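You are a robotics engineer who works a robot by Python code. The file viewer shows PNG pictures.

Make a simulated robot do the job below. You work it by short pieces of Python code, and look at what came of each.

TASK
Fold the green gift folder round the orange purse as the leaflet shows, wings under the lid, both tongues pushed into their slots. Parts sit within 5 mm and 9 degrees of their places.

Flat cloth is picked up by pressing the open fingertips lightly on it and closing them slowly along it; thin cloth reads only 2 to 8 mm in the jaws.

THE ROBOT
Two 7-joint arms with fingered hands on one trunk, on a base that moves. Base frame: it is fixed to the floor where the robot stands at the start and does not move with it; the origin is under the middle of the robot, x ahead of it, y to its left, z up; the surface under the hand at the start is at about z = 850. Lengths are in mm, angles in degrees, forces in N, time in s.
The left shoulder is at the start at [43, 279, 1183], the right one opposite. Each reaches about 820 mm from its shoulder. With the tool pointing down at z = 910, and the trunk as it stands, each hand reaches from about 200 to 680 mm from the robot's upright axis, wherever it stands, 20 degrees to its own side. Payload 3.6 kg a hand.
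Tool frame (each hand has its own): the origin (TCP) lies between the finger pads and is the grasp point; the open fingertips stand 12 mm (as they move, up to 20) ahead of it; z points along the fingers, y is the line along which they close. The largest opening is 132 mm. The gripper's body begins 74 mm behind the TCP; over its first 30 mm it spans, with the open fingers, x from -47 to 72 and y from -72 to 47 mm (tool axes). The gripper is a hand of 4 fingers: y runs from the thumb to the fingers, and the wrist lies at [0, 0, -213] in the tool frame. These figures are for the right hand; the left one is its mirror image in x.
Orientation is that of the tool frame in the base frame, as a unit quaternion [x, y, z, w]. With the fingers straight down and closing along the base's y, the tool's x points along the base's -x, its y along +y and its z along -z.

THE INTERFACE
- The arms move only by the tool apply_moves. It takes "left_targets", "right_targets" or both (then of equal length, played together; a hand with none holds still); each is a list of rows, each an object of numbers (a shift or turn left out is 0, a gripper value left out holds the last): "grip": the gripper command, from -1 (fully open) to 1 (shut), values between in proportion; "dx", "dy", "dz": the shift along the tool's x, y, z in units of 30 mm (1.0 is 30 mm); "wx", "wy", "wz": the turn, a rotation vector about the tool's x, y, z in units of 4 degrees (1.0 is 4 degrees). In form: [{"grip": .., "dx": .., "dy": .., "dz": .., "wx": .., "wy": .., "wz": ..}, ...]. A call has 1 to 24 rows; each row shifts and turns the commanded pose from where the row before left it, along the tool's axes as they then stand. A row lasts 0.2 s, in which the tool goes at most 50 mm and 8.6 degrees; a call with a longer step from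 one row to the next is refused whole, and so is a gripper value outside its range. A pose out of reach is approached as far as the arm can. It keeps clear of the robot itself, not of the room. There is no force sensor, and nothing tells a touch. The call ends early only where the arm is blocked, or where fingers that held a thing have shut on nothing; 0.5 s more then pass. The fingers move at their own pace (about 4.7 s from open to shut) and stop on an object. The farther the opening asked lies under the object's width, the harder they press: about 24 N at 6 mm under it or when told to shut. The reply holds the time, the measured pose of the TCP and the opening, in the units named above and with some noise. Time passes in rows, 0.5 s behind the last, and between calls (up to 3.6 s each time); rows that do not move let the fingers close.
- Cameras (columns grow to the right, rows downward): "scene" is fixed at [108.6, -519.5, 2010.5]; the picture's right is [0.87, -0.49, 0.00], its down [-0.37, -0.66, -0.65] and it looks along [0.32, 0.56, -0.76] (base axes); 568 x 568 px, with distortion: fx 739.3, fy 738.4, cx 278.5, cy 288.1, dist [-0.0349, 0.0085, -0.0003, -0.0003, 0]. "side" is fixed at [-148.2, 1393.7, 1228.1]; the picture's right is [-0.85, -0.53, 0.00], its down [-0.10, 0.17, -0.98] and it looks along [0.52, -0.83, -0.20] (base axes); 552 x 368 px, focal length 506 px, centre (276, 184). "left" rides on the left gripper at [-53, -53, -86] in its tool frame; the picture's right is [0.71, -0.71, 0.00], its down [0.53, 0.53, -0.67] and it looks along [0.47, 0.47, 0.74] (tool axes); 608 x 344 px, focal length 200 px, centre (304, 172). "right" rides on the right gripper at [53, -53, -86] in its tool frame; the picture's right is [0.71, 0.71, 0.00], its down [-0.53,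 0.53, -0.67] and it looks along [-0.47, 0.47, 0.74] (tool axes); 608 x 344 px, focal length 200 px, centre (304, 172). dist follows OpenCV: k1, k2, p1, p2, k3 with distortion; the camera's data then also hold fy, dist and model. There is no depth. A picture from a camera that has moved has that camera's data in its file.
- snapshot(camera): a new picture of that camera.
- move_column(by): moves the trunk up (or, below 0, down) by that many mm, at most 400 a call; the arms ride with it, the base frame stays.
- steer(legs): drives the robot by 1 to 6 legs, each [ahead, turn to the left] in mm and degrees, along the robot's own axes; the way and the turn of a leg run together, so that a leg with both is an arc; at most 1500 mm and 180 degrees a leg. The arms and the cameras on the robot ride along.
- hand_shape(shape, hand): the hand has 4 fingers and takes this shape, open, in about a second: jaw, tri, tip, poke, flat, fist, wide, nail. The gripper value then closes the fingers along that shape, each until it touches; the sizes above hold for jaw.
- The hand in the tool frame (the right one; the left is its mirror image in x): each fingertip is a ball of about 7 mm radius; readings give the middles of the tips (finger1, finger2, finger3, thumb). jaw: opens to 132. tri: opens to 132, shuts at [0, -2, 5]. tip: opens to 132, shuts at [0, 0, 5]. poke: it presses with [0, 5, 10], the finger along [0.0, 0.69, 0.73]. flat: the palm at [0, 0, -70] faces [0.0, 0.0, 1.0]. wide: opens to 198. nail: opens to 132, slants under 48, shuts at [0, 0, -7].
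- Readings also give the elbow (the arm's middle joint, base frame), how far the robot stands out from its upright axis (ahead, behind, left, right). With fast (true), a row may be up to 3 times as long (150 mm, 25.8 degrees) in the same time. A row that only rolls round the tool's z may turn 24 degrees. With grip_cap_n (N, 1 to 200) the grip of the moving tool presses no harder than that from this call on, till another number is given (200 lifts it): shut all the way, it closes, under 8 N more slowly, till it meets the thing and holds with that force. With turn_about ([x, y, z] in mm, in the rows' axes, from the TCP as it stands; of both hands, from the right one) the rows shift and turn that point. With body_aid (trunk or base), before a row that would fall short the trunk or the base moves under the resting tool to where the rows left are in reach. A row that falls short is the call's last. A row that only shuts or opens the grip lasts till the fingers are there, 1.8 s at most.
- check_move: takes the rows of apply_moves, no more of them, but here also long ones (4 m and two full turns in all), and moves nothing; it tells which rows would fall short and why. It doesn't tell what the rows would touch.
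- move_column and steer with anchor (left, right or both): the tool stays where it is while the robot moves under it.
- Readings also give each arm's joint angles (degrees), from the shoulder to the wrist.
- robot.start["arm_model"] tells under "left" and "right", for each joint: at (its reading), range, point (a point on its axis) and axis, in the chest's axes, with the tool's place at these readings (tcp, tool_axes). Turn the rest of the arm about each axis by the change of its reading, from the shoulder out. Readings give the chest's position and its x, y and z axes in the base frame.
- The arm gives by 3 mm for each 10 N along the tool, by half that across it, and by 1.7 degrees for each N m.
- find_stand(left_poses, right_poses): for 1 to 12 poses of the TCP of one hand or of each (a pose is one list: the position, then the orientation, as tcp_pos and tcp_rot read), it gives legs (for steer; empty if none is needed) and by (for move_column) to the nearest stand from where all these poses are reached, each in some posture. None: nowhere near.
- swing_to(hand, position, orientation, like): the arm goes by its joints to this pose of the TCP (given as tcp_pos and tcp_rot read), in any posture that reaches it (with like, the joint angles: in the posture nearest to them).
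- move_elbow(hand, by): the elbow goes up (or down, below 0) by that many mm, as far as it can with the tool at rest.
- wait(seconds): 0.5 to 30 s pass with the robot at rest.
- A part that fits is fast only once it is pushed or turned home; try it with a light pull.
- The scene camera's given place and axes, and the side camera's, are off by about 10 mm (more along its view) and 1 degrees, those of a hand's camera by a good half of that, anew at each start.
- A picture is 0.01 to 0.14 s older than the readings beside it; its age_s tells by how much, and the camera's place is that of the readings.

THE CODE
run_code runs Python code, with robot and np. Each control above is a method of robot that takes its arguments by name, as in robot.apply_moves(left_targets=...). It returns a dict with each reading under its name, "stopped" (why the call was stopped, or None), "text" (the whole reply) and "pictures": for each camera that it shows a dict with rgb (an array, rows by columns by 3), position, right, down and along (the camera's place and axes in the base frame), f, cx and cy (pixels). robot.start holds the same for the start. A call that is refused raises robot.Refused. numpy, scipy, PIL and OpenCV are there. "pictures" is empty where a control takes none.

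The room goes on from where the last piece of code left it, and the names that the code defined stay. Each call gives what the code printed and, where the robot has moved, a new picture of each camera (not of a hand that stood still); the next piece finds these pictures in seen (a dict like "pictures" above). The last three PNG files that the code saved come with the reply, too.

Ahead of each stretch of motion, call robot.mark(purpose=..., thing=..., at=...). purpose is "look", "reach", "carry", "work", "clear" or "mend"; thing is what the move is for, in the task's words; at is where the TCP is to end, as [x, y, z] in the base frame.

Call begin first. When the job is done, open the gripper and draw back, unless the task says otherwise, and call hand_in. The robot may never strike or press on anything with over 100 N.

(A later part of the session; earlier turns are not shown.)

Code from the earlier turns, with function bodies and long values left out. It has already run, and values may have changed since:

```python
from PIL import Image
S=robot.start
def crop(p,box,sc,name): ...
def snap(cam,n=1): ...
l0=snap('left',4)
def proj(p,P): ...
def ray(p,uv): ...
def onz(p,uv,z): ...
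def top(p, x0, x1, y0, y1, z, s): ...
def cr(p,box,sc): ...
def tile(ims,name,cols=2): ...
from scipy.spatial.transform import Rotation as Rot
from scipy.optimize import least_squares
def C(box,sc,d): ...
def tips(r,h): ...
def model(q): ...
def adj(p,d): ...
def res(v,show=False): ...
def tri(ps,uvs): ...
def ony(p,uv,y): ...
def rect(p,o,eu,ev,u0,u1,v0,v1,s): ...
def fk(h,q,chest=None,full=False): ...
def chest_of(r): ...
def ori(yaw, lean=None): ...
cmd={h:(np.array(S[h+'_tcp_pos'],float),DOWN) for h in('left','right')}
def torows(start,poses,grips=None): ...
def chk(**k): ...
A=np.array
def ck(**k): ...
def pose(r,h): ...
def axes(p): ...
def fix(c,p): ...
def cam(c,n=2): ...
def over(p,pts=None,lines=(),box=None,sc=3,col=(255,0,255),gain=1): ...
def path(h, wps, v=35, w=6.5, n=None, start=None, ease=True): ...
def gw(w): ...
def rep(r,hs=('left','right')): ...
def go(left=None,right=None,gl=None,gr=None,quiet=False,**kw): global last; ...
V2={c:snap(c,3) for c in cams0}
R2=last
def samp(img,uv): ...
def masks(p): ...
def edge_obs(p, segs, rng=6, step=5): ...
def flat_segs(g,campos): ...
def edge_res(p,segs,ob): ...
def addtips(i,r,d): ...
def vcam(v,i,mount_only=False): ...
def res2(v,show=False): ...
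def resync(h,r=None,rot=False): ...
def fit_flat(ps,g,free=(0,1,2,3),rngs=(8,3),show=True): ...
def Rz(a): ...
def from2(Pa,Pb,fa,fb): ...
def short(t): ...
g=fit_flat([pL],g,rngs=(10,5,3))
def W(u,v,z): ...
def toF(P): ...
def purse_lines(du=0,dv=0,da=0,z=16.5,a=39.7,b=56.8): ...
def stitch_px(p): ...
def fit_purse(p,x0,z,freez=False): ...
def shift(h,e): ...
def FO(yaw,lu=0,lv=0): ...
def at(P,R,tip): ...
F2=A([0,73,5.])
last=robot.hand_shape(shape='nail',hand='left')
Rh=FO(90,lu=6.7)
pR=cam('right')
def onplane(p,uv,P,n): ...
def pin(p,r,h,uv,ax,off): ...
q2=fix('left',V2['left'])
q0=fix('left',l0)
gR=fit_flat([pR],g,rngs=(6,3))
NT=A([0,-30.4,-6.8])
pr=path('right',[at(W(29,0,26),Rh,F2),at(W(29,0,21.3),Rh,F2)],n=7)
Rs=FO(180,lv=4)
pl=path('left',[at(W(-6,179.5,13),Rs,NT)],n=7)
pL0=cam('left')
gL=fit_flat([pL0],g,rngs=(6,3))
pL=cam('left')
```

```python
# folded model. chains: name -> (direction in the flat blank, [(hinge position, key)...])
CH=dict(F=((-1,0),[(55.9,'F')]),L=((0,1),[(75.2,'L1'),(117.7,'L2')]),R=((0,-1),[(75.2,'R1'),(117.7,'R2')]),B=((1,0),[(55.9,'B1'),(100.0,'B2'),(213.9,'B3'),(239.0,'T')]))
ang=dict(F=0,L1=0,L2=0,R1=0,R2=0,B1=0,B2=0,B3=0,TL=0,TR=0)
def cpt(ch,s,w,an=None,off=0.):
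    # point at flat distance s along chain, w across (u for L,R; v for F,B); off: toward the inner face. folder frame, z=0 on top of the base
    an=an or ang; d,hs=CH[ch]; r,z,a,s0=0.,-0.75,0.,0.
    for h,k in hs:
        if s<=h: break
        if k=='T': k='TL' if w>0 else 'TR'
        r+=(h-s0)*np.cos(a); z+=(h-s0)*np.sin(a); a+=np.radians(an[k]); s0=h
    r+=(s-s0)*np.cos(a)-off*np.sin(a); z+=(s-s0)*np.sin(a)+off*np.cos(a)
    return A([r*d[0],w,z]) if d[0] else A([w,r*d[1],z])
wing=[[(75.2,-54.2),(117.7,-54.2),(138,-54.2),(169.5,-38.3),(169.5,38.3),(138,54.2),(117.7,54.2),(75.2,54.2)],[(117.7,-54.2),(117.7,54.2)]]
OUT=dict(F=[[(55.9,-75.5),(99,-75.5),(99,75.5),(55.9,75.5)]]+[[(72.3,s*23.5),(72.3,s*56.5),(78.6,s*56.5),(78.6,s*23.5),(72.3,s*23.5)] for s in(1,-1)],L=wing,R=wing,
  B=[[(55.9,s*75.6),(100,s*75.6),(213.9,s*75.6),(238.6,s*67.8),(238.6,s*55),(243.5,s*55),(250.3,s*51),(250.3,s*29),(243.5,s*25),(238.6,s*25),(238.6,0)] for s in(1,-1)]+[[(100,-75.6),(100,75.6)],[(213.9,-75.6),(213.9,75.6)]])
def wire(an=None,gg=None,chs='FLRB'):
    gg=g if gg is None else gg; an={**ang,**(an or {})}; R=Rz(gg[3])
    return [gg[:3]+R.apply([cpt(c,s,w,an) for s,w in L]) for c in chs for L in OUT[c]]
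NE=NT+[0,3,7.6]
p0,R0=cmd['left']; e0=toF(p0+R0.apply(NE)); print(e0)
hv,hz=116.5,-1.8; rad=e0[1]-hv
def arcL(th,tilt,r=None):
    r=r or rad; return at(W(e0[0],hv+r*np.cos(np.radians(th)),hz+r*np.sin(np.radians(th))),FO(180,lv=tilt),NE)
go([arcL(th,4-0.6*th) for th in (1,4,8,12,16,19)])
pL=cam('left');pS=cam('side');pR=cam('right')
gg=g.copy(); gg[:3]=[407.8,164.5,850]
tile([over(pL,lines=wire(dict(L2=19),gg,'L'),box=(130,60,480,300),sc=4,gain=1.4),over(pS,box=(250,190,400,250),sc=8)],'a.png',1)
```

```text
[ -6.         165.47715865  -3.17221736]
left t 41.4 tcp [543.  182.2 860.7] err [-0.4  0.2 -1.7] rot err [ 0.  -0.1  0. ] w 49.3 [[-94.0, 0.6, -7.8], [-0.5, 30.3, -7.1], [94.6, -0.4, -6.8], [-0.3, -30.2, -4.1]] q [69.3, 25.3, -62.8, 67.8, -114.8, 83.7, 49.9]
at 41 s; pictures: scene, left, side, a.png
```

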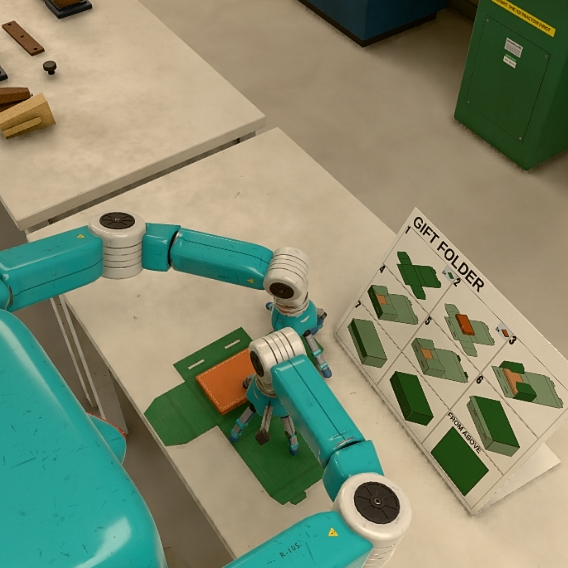

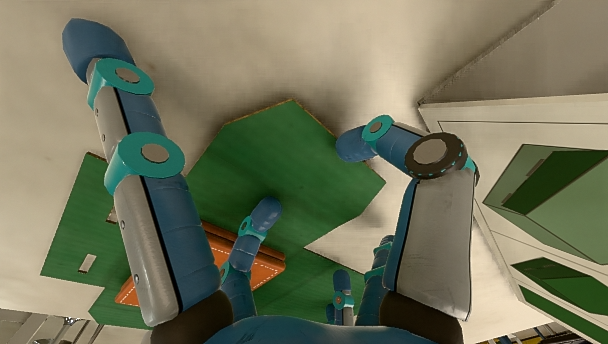

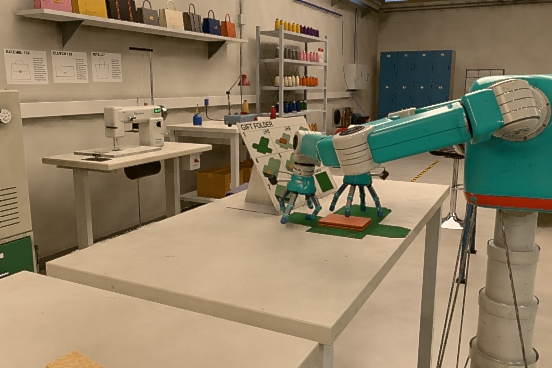

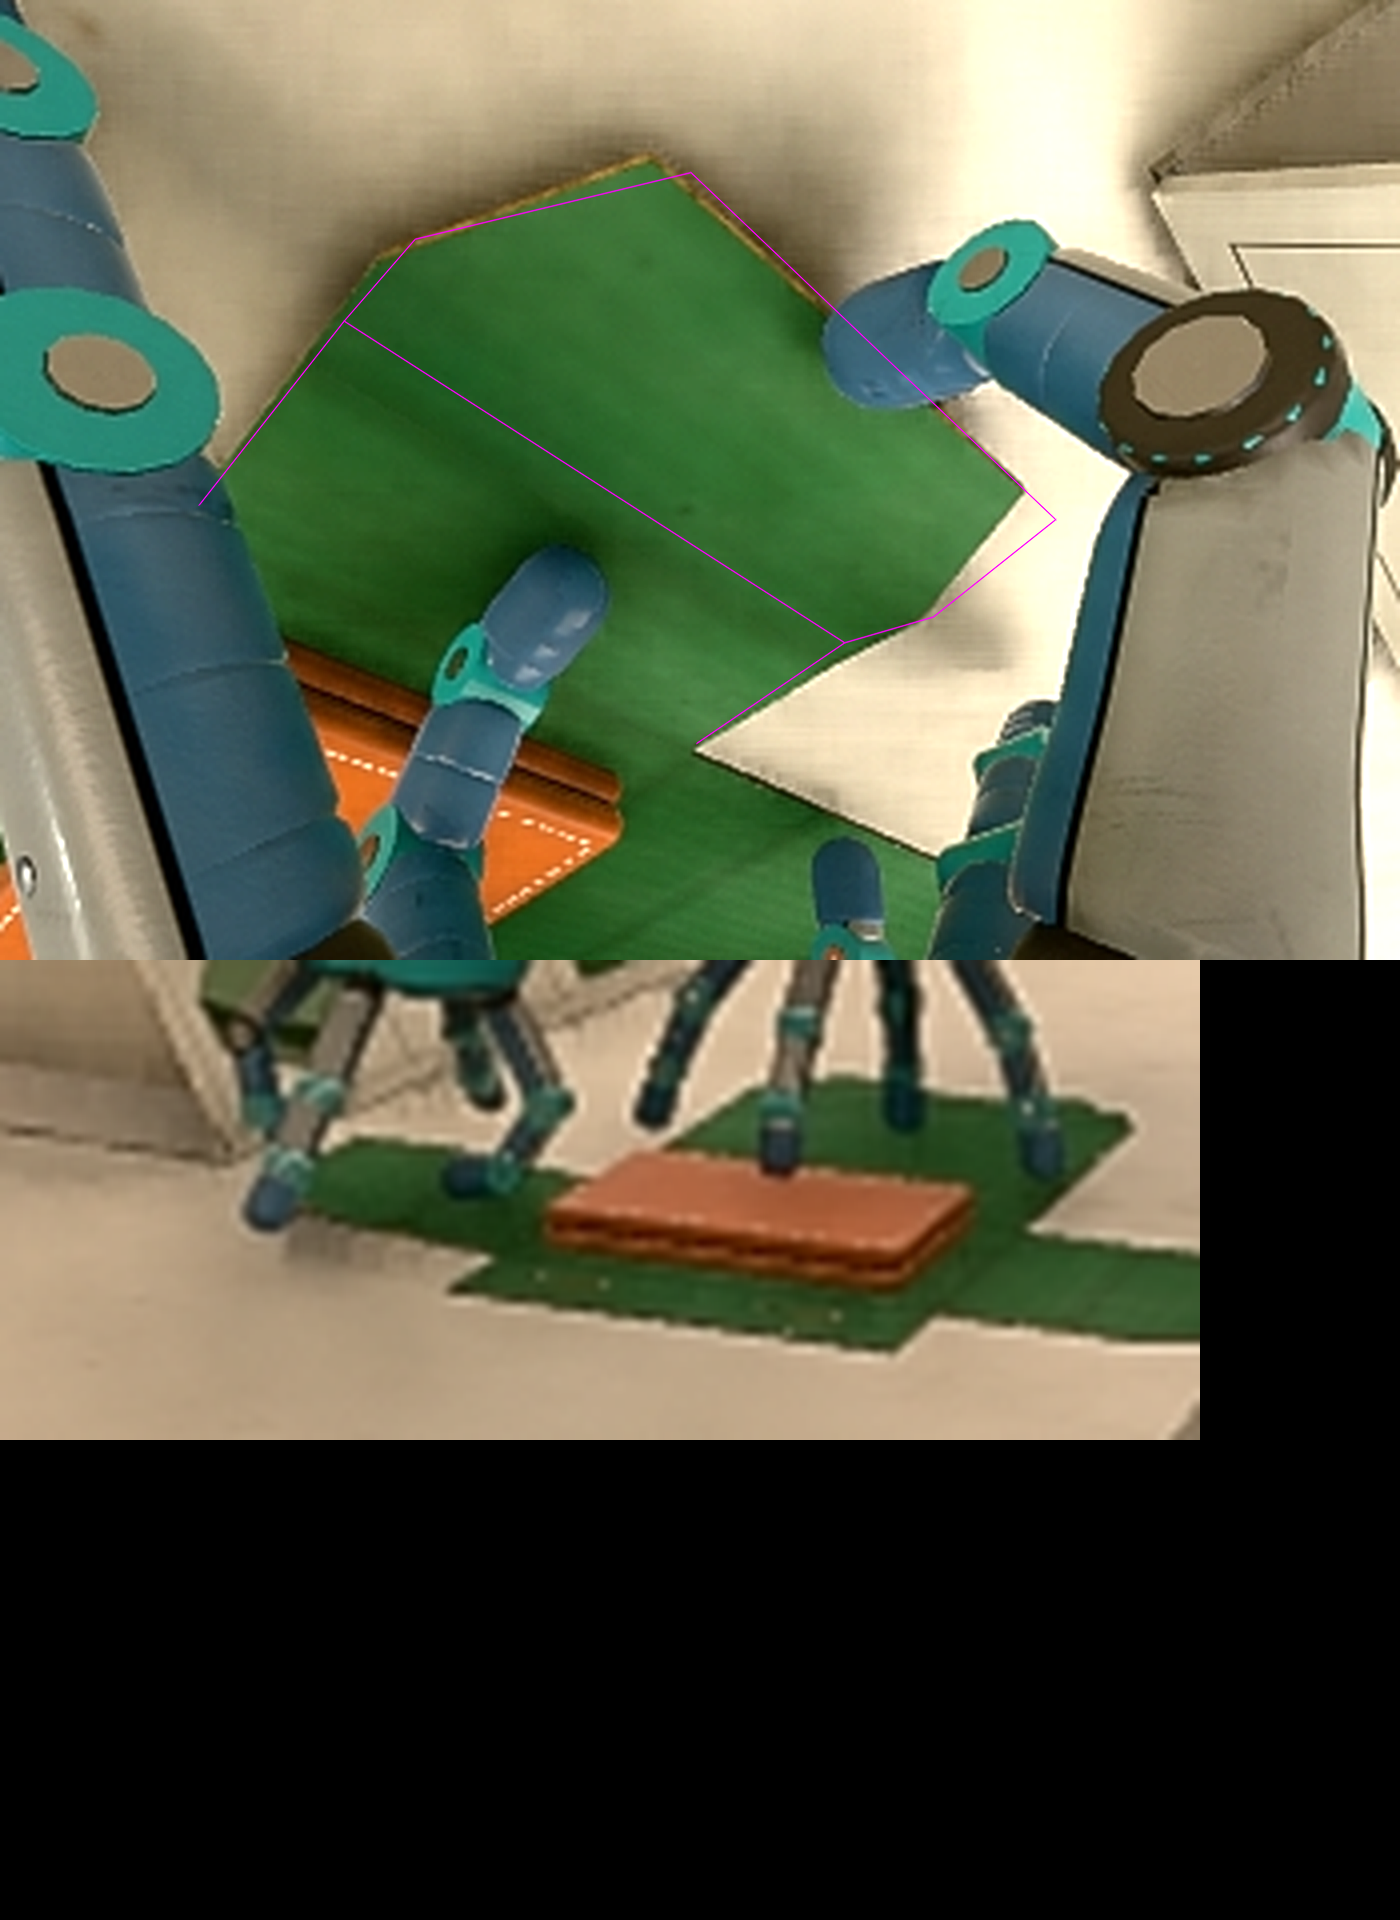

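```python
ED=[]
for c,Ls in (('F',OUT['F'][:1]),('L',wing[:1]),('R',wing[:1]),('B',OUT['B'][:2])):
    for L in Ls:
        for (s0,w0),(s1,w1) in zip(L[:-1],L[1:]):
            d=A([s1-s0,w1-w0]);d=d/np.linalg.norm(d); n=A([d[1],-d[0]])*(1 if L[0][1]<0 else -1)
            ED.append((c,A([s0,w0])+d*.01,A([s1,w1])-d*.01,n))
def fsegs(gg,an,cp):
    c_,s_=np.cos(np.radians(gg[3])),np.sin(np.radians(gg[3])); M=A([[c_,-s_,0],[s_,c_,0],[0,0,1]]); out=[]
    for c,a,b,n in ED:
        m=(a+b)/2; Pm=cpt(c,*m,an); nn=M@(cpt(c,*(m+n*.01),an)-Pm)*100; up=M@(cpt(c,*m,an,1.)-Pm)
        Pa=gg[:3]+M@cpt(c,*a,an); Pb=gg[:3]+M@cpt(c,*b,an); vw=cp-Pa
        o=-0.75*np.sign(vw@up)*np.sign(vw@nn)*up
        out.append((Pa+o,Pb+o,nn))
    return out
def fit(ps,keys,an=None,gg=None,rngs=(8,4,2.5),pts=None,pos=True,show=True):
    an={**ang,**(an or {})}; gg=np.array((g if gg is None else gg)[:4]); g_0=gg.copy(); nk=len(keys)
    x=np.r_[gg,[an[k] for k in keys],np.zeros(3*(len(ps)-1))]; xa=x[4:4+nk].copy()
    def un(x):
        qs=[ps[0]]+[adj(p,np.r_[x[4+nk+3*i:][:3],0,0,0]) for i,p in enumerate(ps[1:])]
        return x[:4],{**an,**dict(zip(keys,x[4:]))},qs
    for rng in (((0,) if pts else ())+tuple(rngs)):
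        G_,a_,qs=un(x); E=[edge_obs(q,fsegs(G_,a_,q['position']),rng=rng*(1 if q['f']<300 else .5)+.5) if rng else [] for q in qs]
        def f(x):
            G_,a_,qs=un(x); r=[edge_res(q,fsegs(G_,a_,q['position']),e)/.4 for q,e in zip(qs,E) if e]
            for i,c,s,w,uv in pts or []: r.append((proj(qs[i],G_[:3]+Rz(G_[3]).apply(cpt(c,s,w,a_)))[0]-uv)/.5)
            return np.concatenate(r+[x[4+nk:]/1.5,(x[:4]-g_0)/([6,6,1.5,3] if pos else [.3,.3,.3,.1]),(x[4:4+nk]-xa)/40])
        s=least_squares(f,x,loss='linear' if not rng else('cauchy' if rng<3 else 'soft_l1'),max_nfev=25); x=s.x
    G_,a_,qs=un(x); sd=np.sqrt(np.diag(np.linalg.pinv(s.jac.T@s.jac)))
    if show: print('fit',G_.round(1),{k:'%.1f+-%.1f'%(a_[k],e) for k,e in zip(keys,sd[4:])},'n',[len(e) for e in E],'med',(np.median(abs(s.fun))*.4).round(2),'cam',x[4+nk:].round(1))
    return G_,a_,qs
G_,a_,qs=fit([pL,pR,pS,cam('scene')],['L1','L2'],dict(L1=4,L2=10),gg)
pu=fit_purse(pL,[405,165,-85],G_[2]+16.8); print(Rz(G_[3]).inv().apply([*(pu[:2]-G_[:2]),0]).round(1))
tile([over(q,lines=wire(a_,G_),sc=2.4,gain=1.3) for q in qs[:2]],'a.png',1); rep(last)
```

```text
fit [404.  162.6 850.1 -83.8] {'L1': '5.0+-0.4', 'L2': '2.0+-0.9'} n [74, 75, 39, 68] med 0.13 cam [ 1.4 -1.9 -0.9 -0.3  0.2 -0.1  0.5 -2.6 -1.5]
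purse [406.13 161.76 -84.16] 101 0.41
[1.1 2.  0. ]
left t 41.4 tcp [543.  182.2 860.7] err [-0.4  0.2 -1.7] rot err [ 0.  -0.1  0. ] w 49.3 [[-94.0, 0.6, -7.8], [-0.5, 30.3, -7.1], [94.6, -0.4, -6.8], [-0.3, -30.2, -4.1]] q [69.3, 25.3, -62.8, 67.8, -114.8, 83.7, 49.9]
right t 41.4 tcp [418.1  62.5 871.2] err [ 0.5 -0.4  2.5] rot err [-0.5  0.   0.2] w 132.0 [[72.3, 0.3, 5.0], [-0.2, 73.0, 5.0], [-72.8, 0.0, 5.5], [-0.1, -73.3, 4.9]] q [74.5, 20.6, -73.6, 88.2, 75.8, -81.0, -6.3]
at 41 s; pictures: a.png
```

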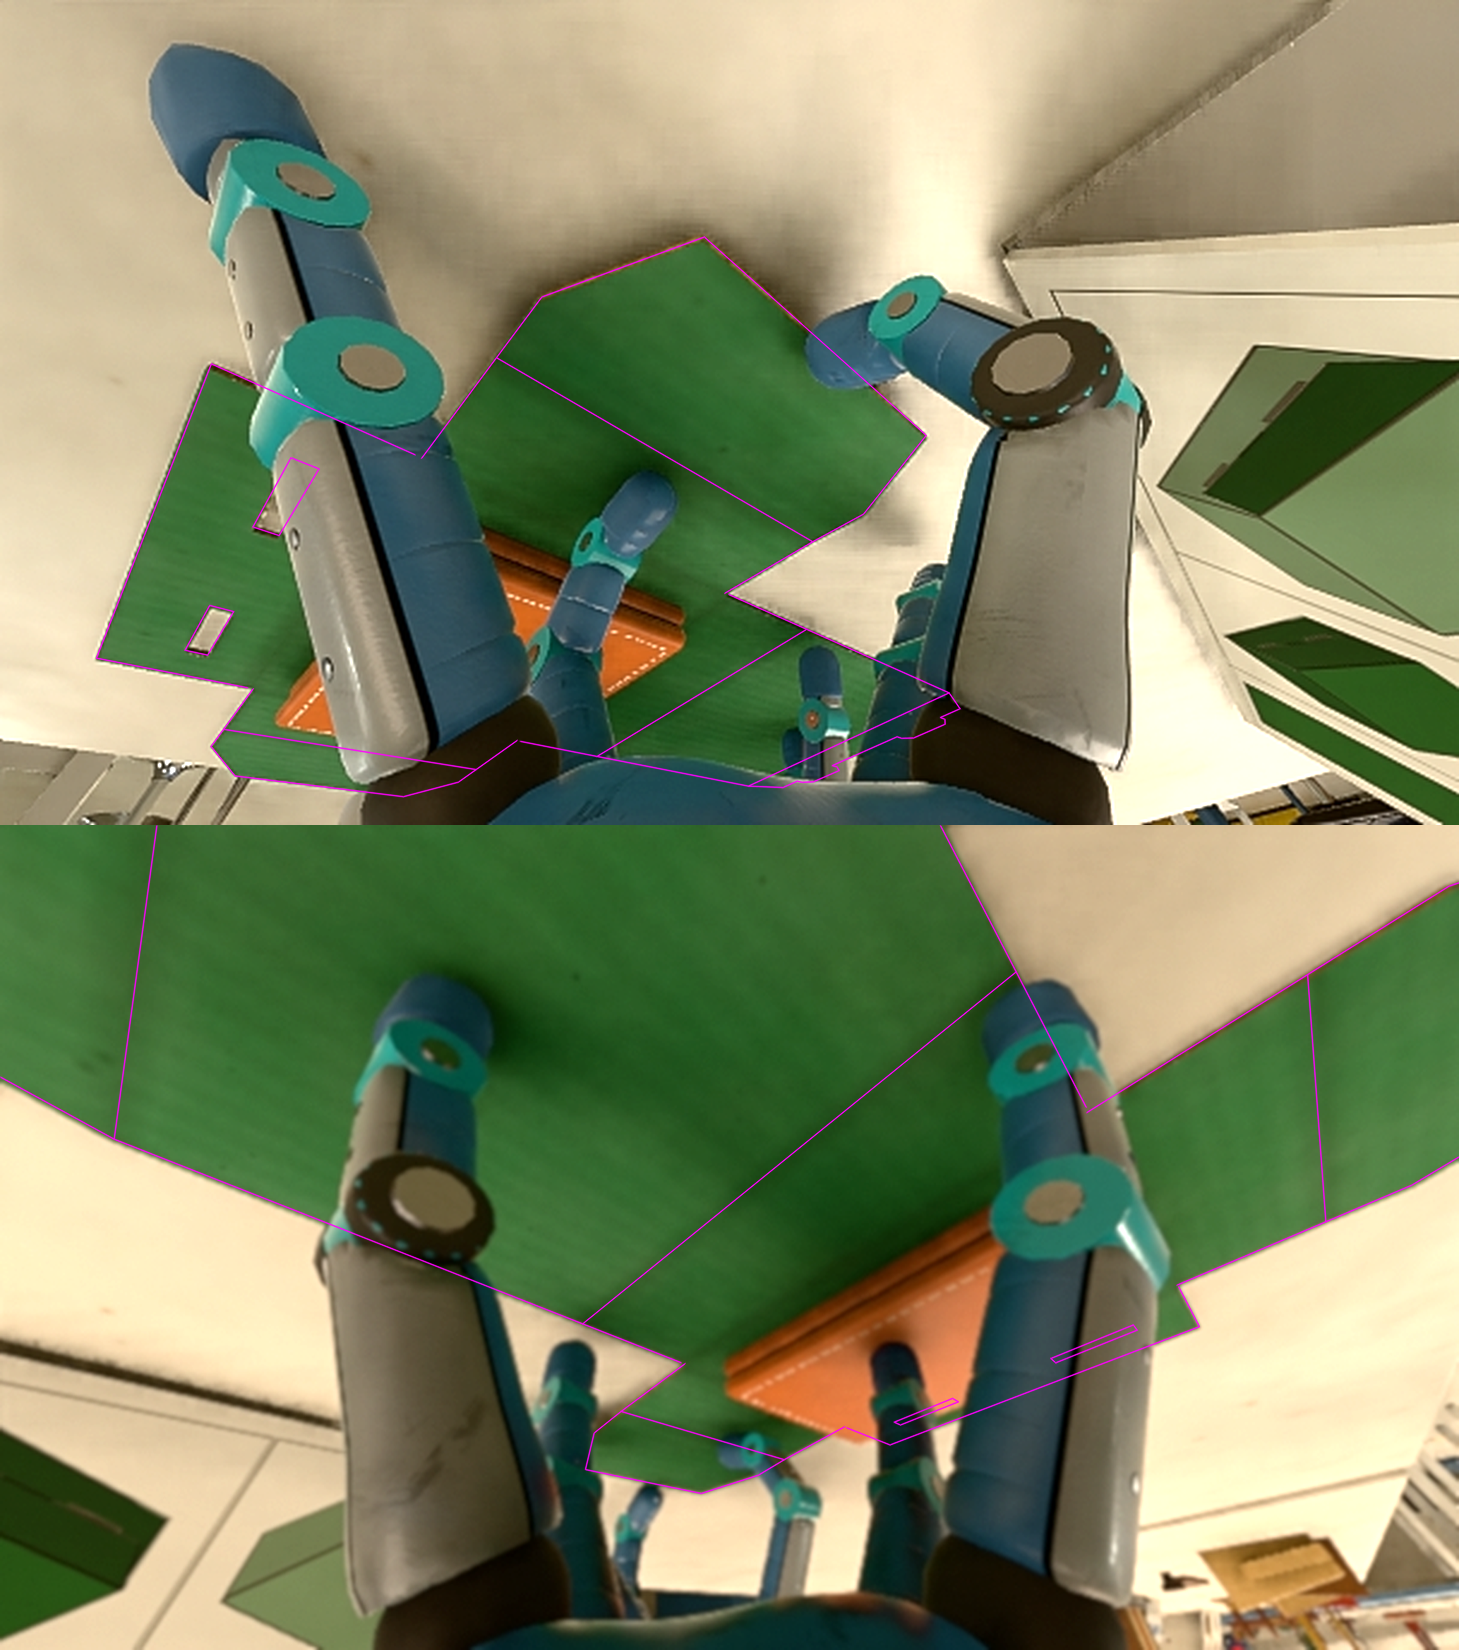

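```python
g[:4]=G_; ang.update(a_)
NI=A([0,30.3,-7.0])
p0,R0=cmd['left']; ec=toF(p0+R0.apply(NE)); ee=cpt('L',169.5,ec[0]); dl=ec-ee; print(ec,ee,dl,toF(tips(last,'left')).round(1))
def edgepose(l1,l2,tilt,dl,ref=7):
    e=cpt('L',169.5,ec[0],dict(L1=l1,L2=l2)); d=Rot.from_euler('x',l1+l2-ref,degrees=True).apply(dl)
    return at(W(*(e+d)),FO(180,lv=tilt),NE)
from scipy.optimize import brentq
pl=[]
for l2 in (4,8,12,16,20,24,27):
    f=lambda t: toF((lambda P:P[0]+P[1].apply(NI))(edgepose(5,l2,t,dl+[0,.5,0])))[2]-12.0
    t=brentq(f,-45,5); P=edgepose(5,l2,t,dl+[0,.5,0]); pl.append(P); print(l2,round(t,1),toF(P[0]+P[1].apply([NI,[0,47,-13.5],[0,56,-40.5],[0,47,-74],[94,0,-7]])).round(1).tolist())
print(toF(tips(last,'right')).round(1)); print(ck(left=pl))
```

```text
[ -3.61135783 167.94274846  15.08965126] [ -3.61135783 168.95860805   9.21052542] [ 0.         -1.01585959  5.87912584] [[-98.5 140.8  18.3]
 [ -5.7 109.3  13.7]
 [ 90.1 137.6  17.4]
 [ -4.1 169.7  18.6]]
4 -12.5 [[-3.6, 110.0, 12.0], [-3.6, 92.2, 14.7], [-3.6, 77.6, 39.1], [-3.6, 79.1, 73.8], [90.4, 139.5, 18.6]]
8 -16.0 [[-3.6, 109.3, 12.0], [-3.6, 91.4, 13.6], [-3.6, 75.3, 37.1], [-3.6, 74.8, 71.8], [90.4, 138.4, 20.3]]
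12 -19.4 [[-3.6, 108.5, 12.0], [-3.6, 90.6, 12.6], [-3.6, 73.2, 35.1], [-3.6, 70.5, 69.7], [90.4, 137.1, 22.1]]
16 -22.7 [[-3.6, 107.7, 12.0], [-3.6, 89.8, 11.5], [-3.6, 71.1, 33.0], [-3.6, 66.5, 67.3], [90.4, 135.7, 23.7]]
20 -26.0 [[-3.6, 106.9, 12.0], [-3.6, 89.0, 10.5], [-3.6, 69.1, 30.8], [-3.6, 62.5, 64.9], [90.4, 134.1, 25.3]]
24 -29.2 [[-3.6, 106.0, 12.0], [-3.6, 88.2, 9.5], [-3.6, 67.2, 28.7], [-3.6, 58.7, 62.4], [90.4, 132.4, 26.8]]
27 -31.5 [[-3.6, 105.2, 12.0], [-3.6, 87.6, 8.8], [-3.6, 65.8, 27.1], [-3.6, 56.0, 60.4], [90.4, 131.1, 27.8]]
[[ 98.8 -69.1  16.3]
 [ 28.    4.8  24.1]
 [101.9  76.   15.6]
 [173.4   1.8   8.4]]
every row is in reach
at 41 s; pictures: scene, side
```

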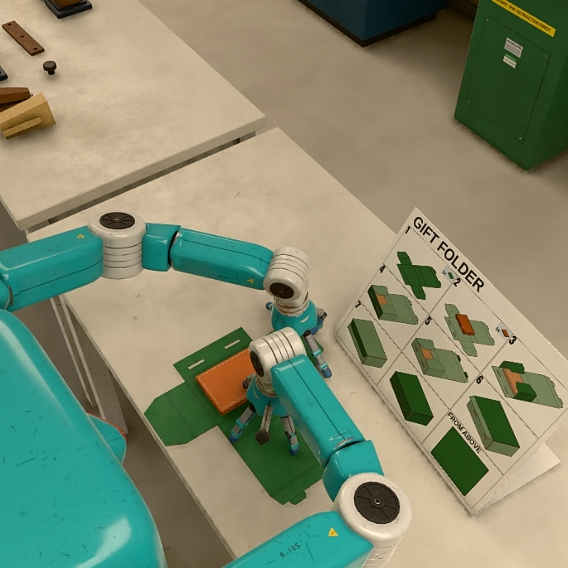

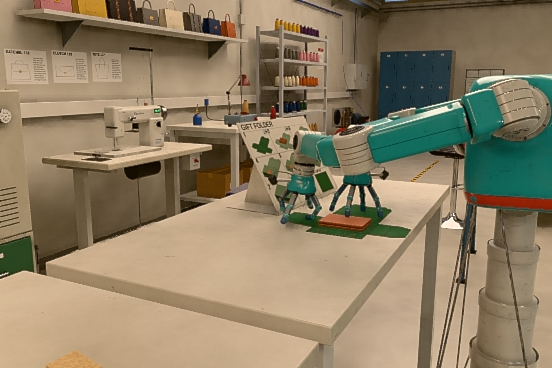

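```python
p0,R0=cmd['right']
go([cmd['left']]+pl[:6],[(p0+[0,0,-2],R0)])
def look(keys,an=None,pts=None,cams=('left','right','side','scene'),upd=True,gain=1.3,**k):
    global PS,G_,a_,qs
    PS=[cam(c) for c in cams]
    G_,a_,qs=fit(PS,keys,an,pts=pts,**k)
    if upd: g[:4]=G_; ang.update(a_)
    tile([over(q,lines=wire(a_,G_),sc=2.4,gain=gain) for q in qs[:2]],'a.png',1)
def pursecheck(p):
    pu=fit_purse(p,[g[0],g[1],g[3]],g[2]+16.8); print('purse offset',Rz(g[3]).inv().apply([*(pu[:2]-g[:2]),0]).round(1)[:2],round(pu[2]-g[3],1))
look(['L1','L2'],dict(L1=5,L2=22)); pursecheck(qs[0])
```

```text
left t 43.7 tcp [538.  181.6 871.7] err [-0.7  0.7  1. ] rot err [-0.2  0.2 -0. ] w 49.1 [[-94.0, 0.6, -7.8], [-0.5, 30.3, -7.1], [94.6, -0.4, -6.8], [0.4, -31.3, -5.7]] q [64.2, 32.8, -67.0, 91.3, -136.8, 77.1, 69.9]
right t 43.7 tcp [418.3  62.4 870.8] err [ 0.7 -0.5  4.1] rot err [-0.6 -0.3  0. ] w 131.9 [[72.3, 0.3, 5.0], [-0.2, 73.0, 5.0], [-72.8, 0.0, 5.5], [-0.1, -73.3, 4.9]] q [74.6, 20.4, -73.6, 87.9, 75.8, -81.1, -6.3]
fit [404.8 162.3 850.6 -83.8] {'L1': '0.7+-0.3', 'L2': '0.4+-0.7'} n [61, 81, 42, 74] med 0.09 cam [ 1.9 -3.2 -0.4  0.3  0.3  0.5  1.3 -2.8 -1.4]
purse [407.43 161.26 -83.57] 185 0.32
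purse offset [1.3 2.5] 0.2
at 44 s; pictures: scene, left, side, a.png
```

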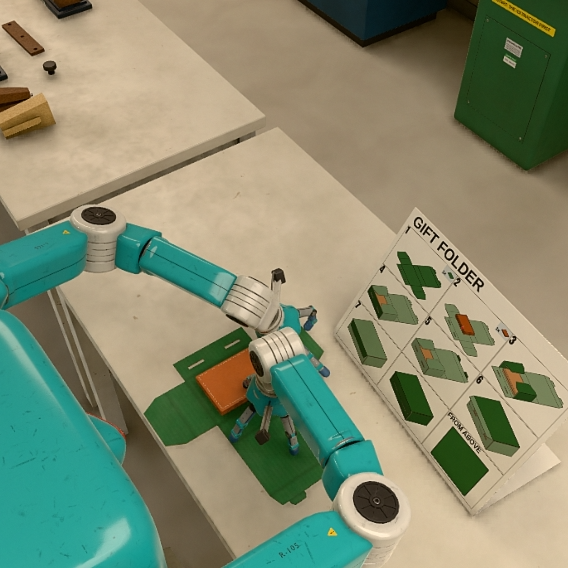

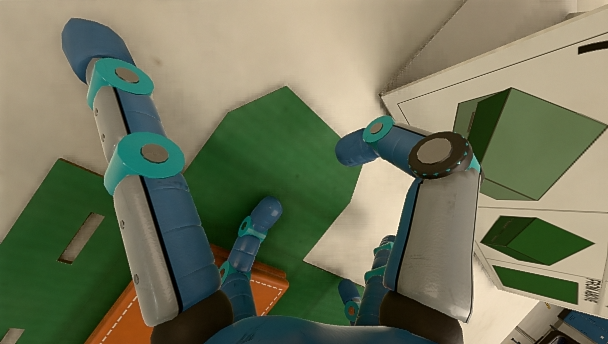

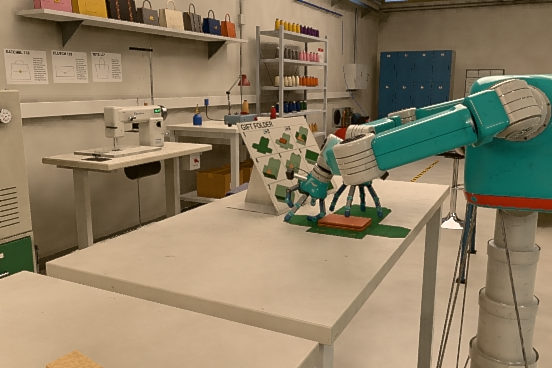

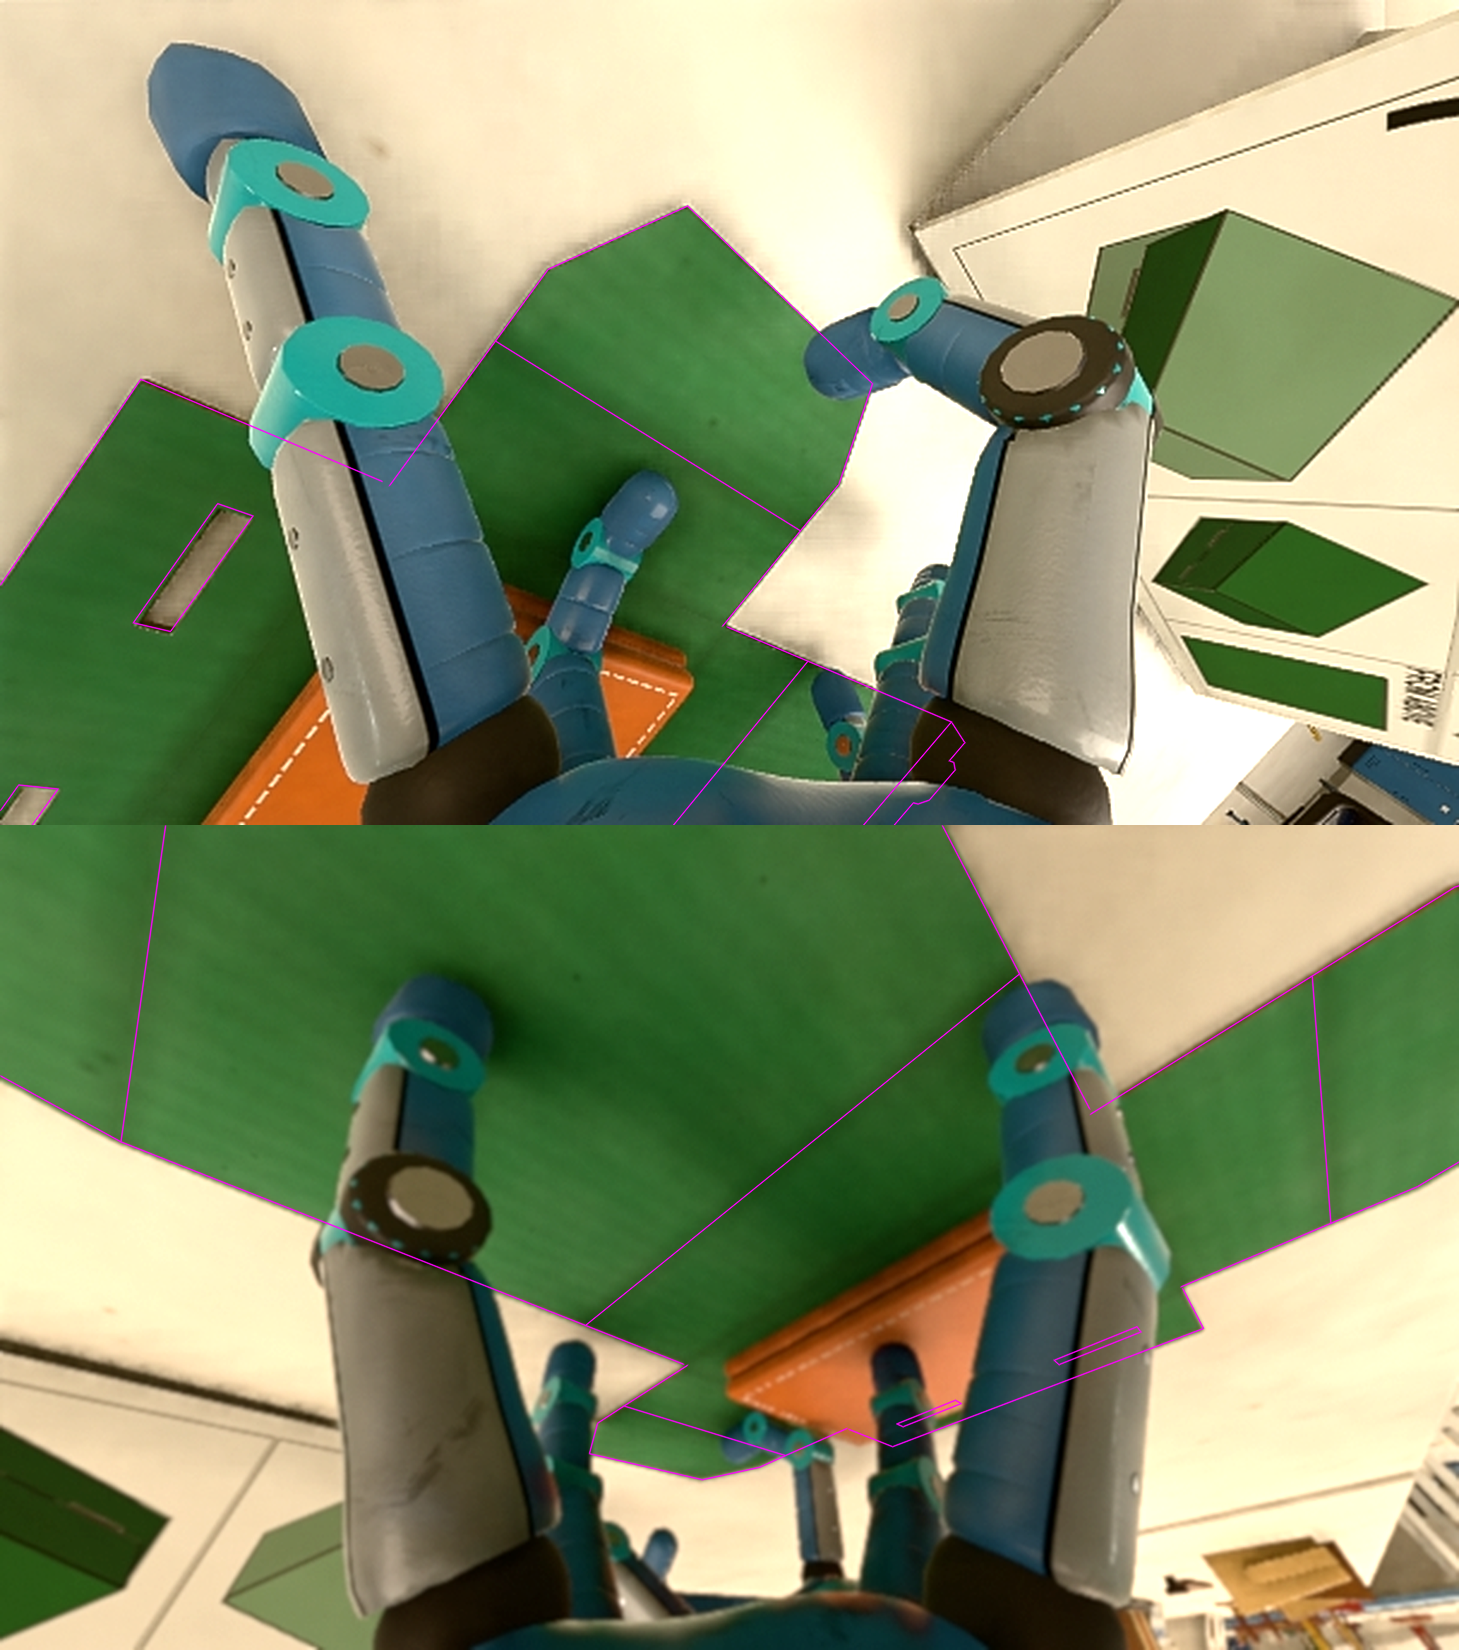

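```python
robot.mark(purpose='mend',thing='far wing (its edge slid off the nail)',at=[float(x) for x in W(-3,135,35)])
Rs=FO(180,lv=6)
pl=path('left',[at(W(-3,179,18),FO(180,lv=0),NT),at(W(-3,179,4.6),Rs,NT)],v=10,w=6)
pl+=path('left',[at(W(-3,169.7,4.6),Rs,NT)],n=5,start=pl[-1])
go(pl); print(toF(tips(last,'left')).round(1).tolist())
look(['L1','L2']); print(toF(tips(last,'left')).round(1).tolist())
over(qs[0],box=(230,80,410,240),sc=6,gain=1.6).save('a.png')
```

```text
left t 46.5 tcp [544.6 179.4 852.5] err [ 2.2 -1.   0.9] rot err [-0.1 -0.2  0.1] w 48.8 [[-94.0, 0.6, -7.8], [-0.5, 30.3, -7.1], [94.6, -0.4, -6.8], [0.5, -31.7, -6.9]] q [74.2, 15.6, -61.8, 42.9, -105.7, 89.3, 36.9]
[[-95.8, 140.9, 9.6], [-2.3, 111.4, 12.1], [92.8, 142.1, 8.8], [-1.4, 173.1, 5.6]]
fit [403.4 162.6 851.2 -83.7] {'L1': '0.5+-0.3', 'L2': '-0.6+-0.6'} n [81, 74, 43, 67] med 0.12 cam [ 0.5 -2.9  0.2 -0.7 -0.   0.9 -0.1 -2.6 -0.5]
[[-95.2, 142.3, 9.0], [-1.7, 112.8, 11.4], [93.4, 143.4, 8.2], [-0.7, 174.4, 5.0]]
at 47 s; pictures: scene, left, side, a.png
```

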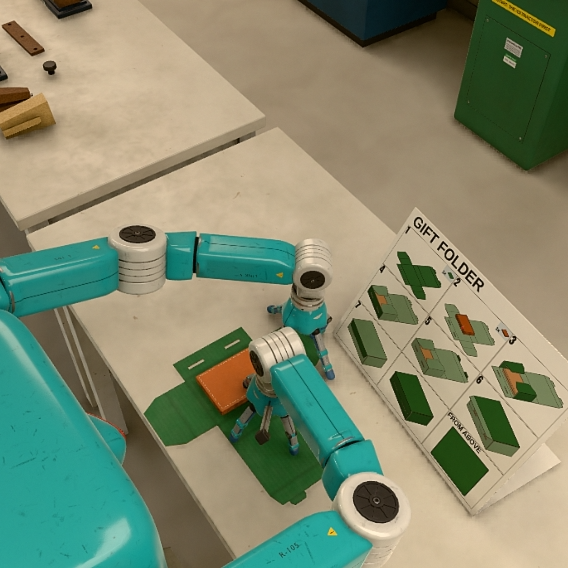

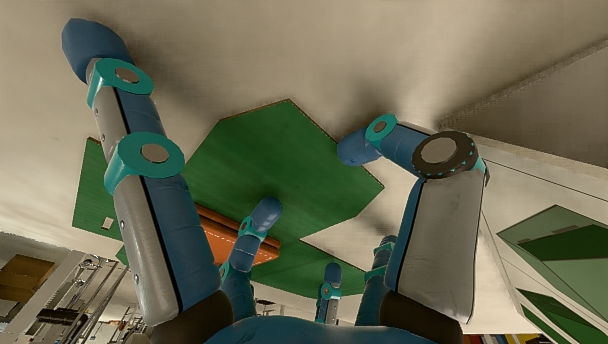

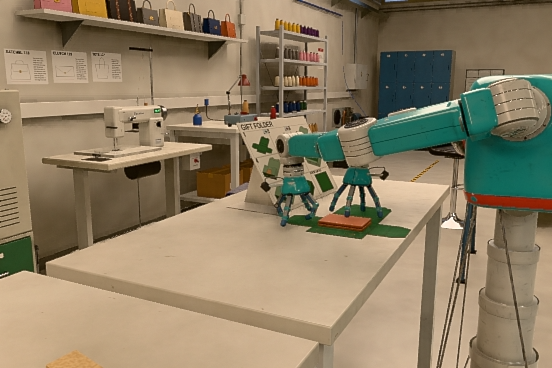

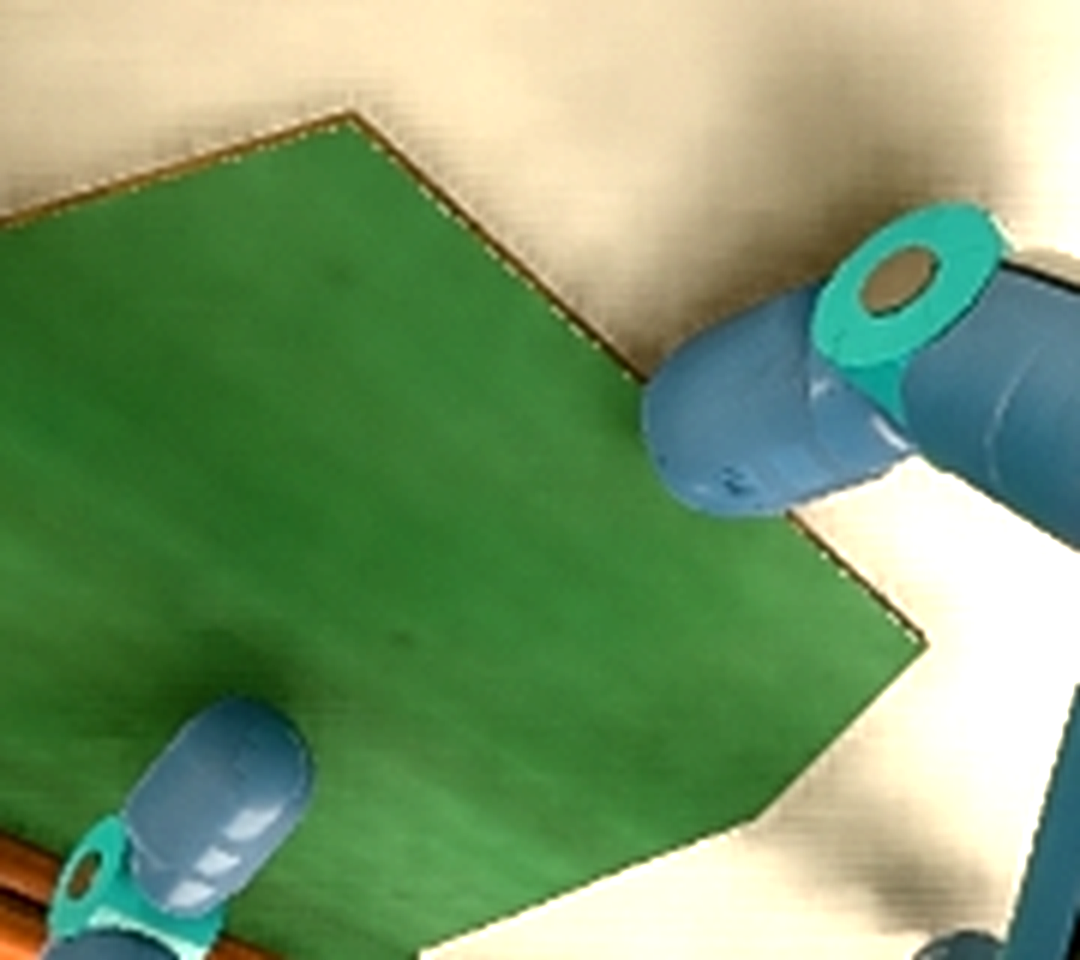

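```python
p0,R0=cmd['left']; ev_=Rz(g[3]).apply([0,1,0])
def lift1(th,feed=.08): return (p0-ev_*(94.3*(1-np.cos(np.radians(th)))+feed*th)+[0,0,min(5,2+th*.6)+94.3*np.sin(np.radians(th))],R0)
robot.mark(purpose='work',thing='far wing: lift it by its edge',at=[float(x) for x in lift1(25)[0]])
go([lift1(t) for t in(.5,2,4,6.5,9,11.5,13.5)])
look(['L1','L2'],dict(L1=11,L2=3)); print(toF(tips(last,'left')).round(1).tolist(),cpt('L',169.5,0))
```

```text
left t 48.2 tcp [539.3 180.7 877.3] err [ 0.6  0.8 -1.3] rot err [ 0.1 -0.2  0.3] w 49.9 [[-95.7, 0.7, -7.4], [-0.5, 30.3, -7.1], [94.6, -0.4, -6.8], [0.4, -31.6, -3.2]] q [75.2, 18.4, -61.1, 48.3, -104.5, 92.4, 40.0]
fit [403.3 162.  850.9 -83.3] {'L1': '7.8+-0.4', 'L2': '7.9+-0.7'} n [57, 70, 41, 66] med 0.1 cam [ 1.8 -3.5 -0.1  0.2 -0.2  0.9  1.2 -3.1 -1. ]
[[-98.4, 137.6, 34.0], [-3.3, 107.9, 36.5], [91.9, 138.1, 33.0], [-2.3, 169.1, 26.5]] [  0.         167.17412423  19.0238669 ]
at 48 s; pictures: scene, left, side, a.png
```

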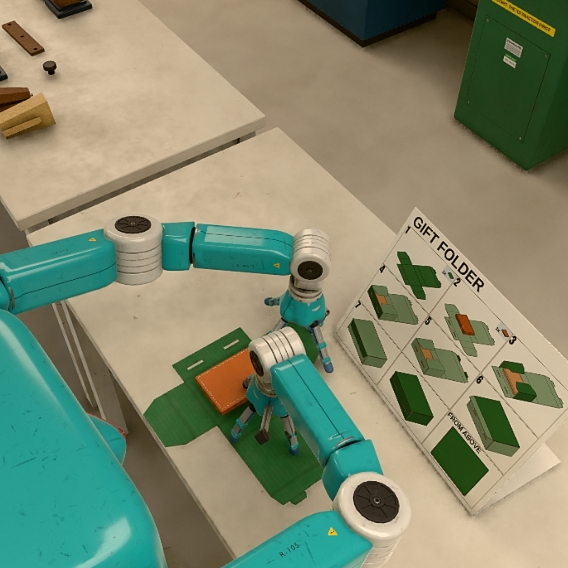

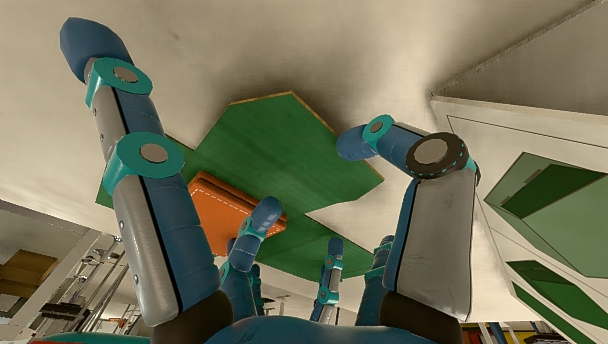

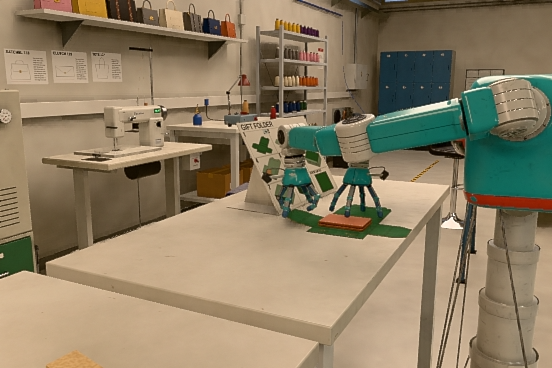

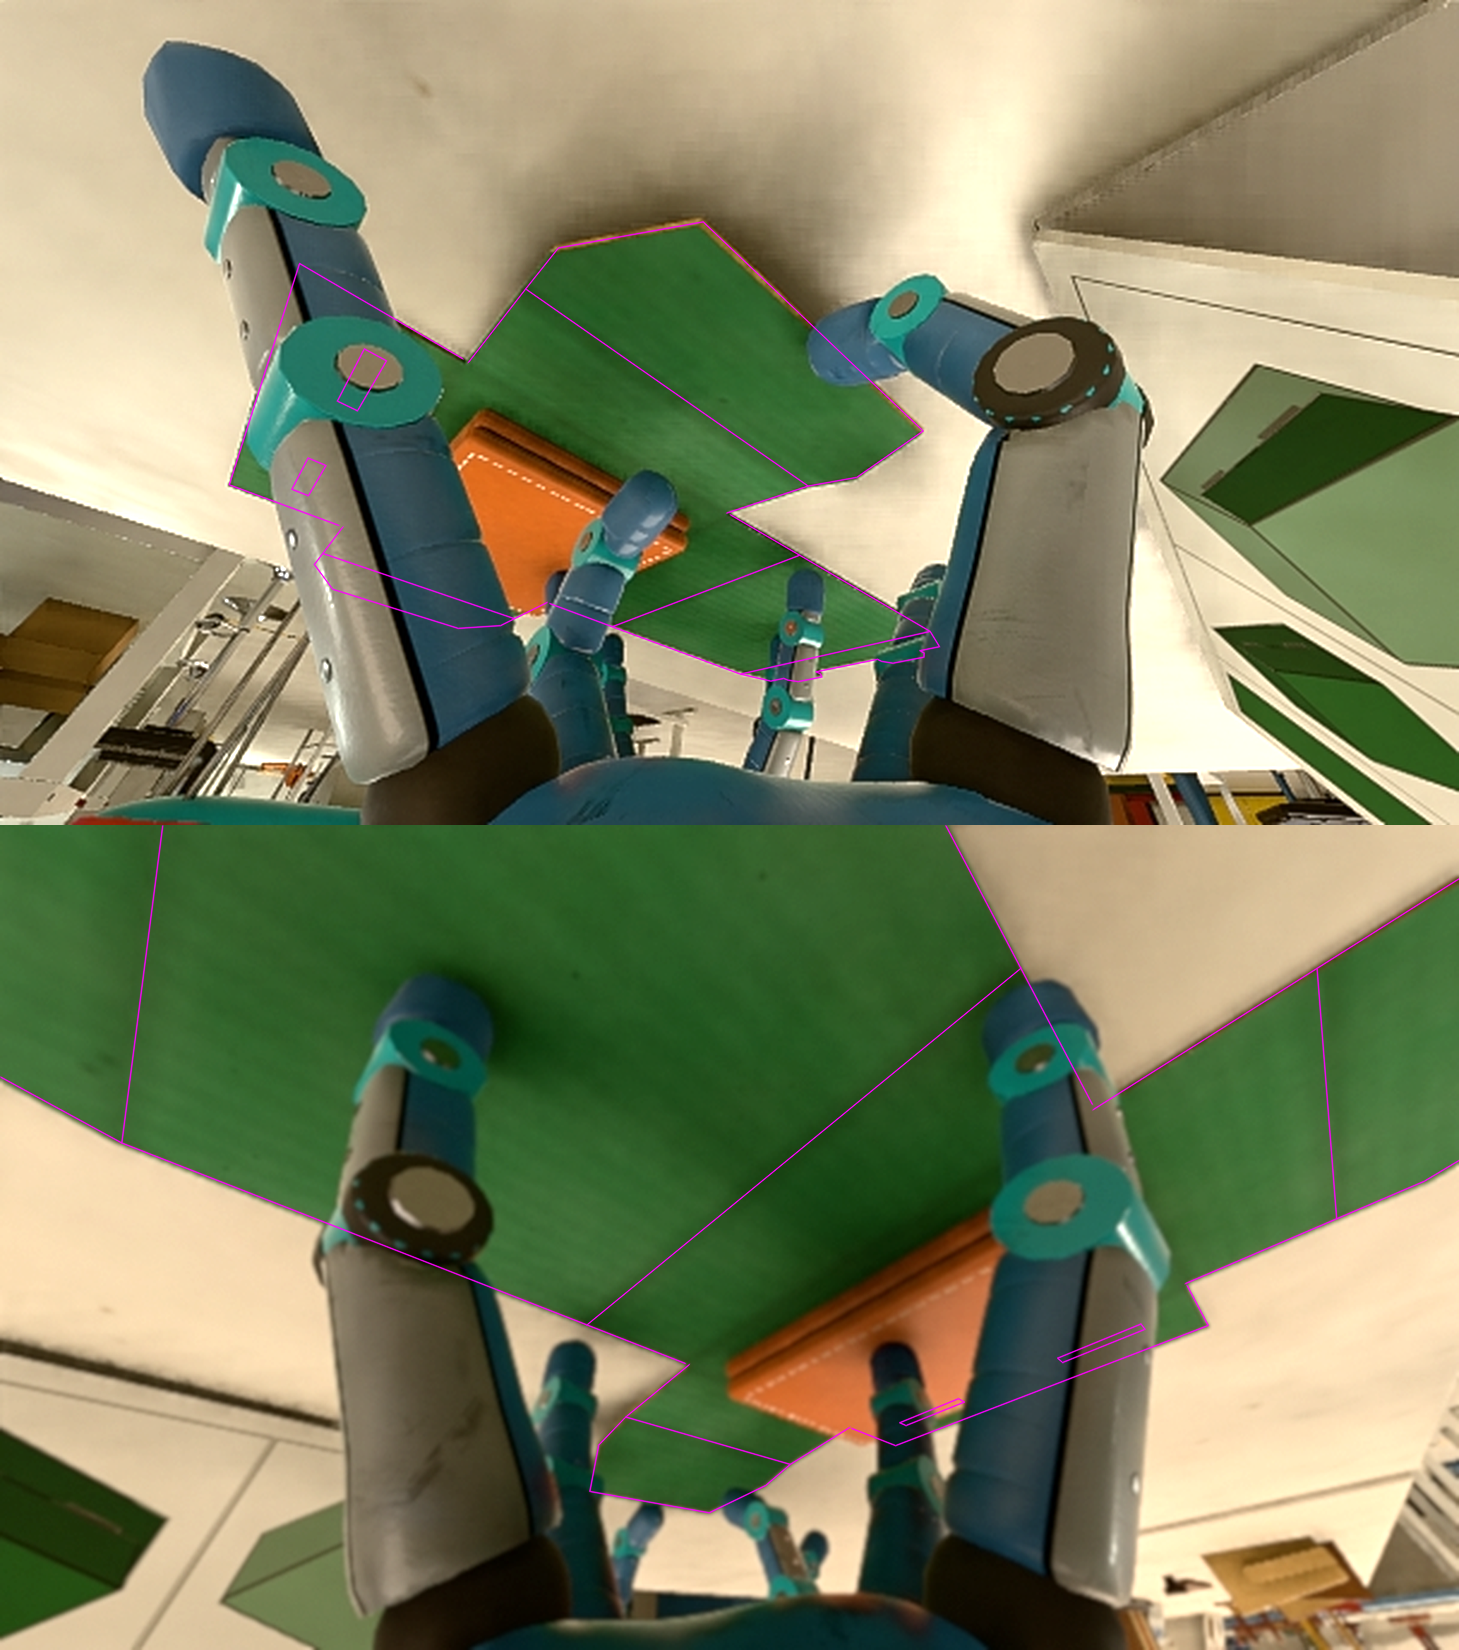

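```python
p0,R0=cmd['left']; e=cpt('L',169.5,0)-[0,75.2,-.75]; r_=np.hypot(e[1],e[2]); th0=np.degrees(np.arctan2(e[2],e[1])); print(r_,th0)
def lift2(th):
    r=r_-0.06*(th-th0); return (p0+ev_*(r*np.cos(np.radians(th))-e[1])+[0,0,r*np.sin(np.radians(th))-e[2]],R0)
go([lift2(t) for t in(13.5,16,19,22,25,27.5,29)])
look(['L1','L2'],dict(L1=22,L2=12)); print(toF(tips(last,'left')).round(1).tolist(),cpt('L',169.5,0))
```

```text
94.07574257030858 12.133540884593517
left t 50.1 tcp [529.4 178.6 902.8] err [ 1.2 -0.2 -1.1] rot err [0.  0.  0.1] w 49.1 [[-95.7, 0.7, -7.4], [-0.5, 30.3, -7.1], [94.6, -0.4, -6.8], [0.1, -30.5, -5.3]] q [75.6, 21.7, -60.2, 55.9, -103.1, 95.5, 44.2]
fit [401.8 163.  850.  -83.2] {'L1': '0.4+-0.4', 'L2': '1.5+-0.8'} n [80, 84, 47, 69] med 0.1 cam [ 0.8 -2.5 -0.9 -0.2  0.3 -0.4  0.2 -2.3 -1.7]
[[-96.0, 129.5, 60.3], [-1.1, 99.2, 63.0], [94.3, 128.8, 59.5], [0.1, 159.4, 54.9]] [  0.         169.47284492   1.16913859]
at 50 s; pictures: scene, left, side, a.png
```

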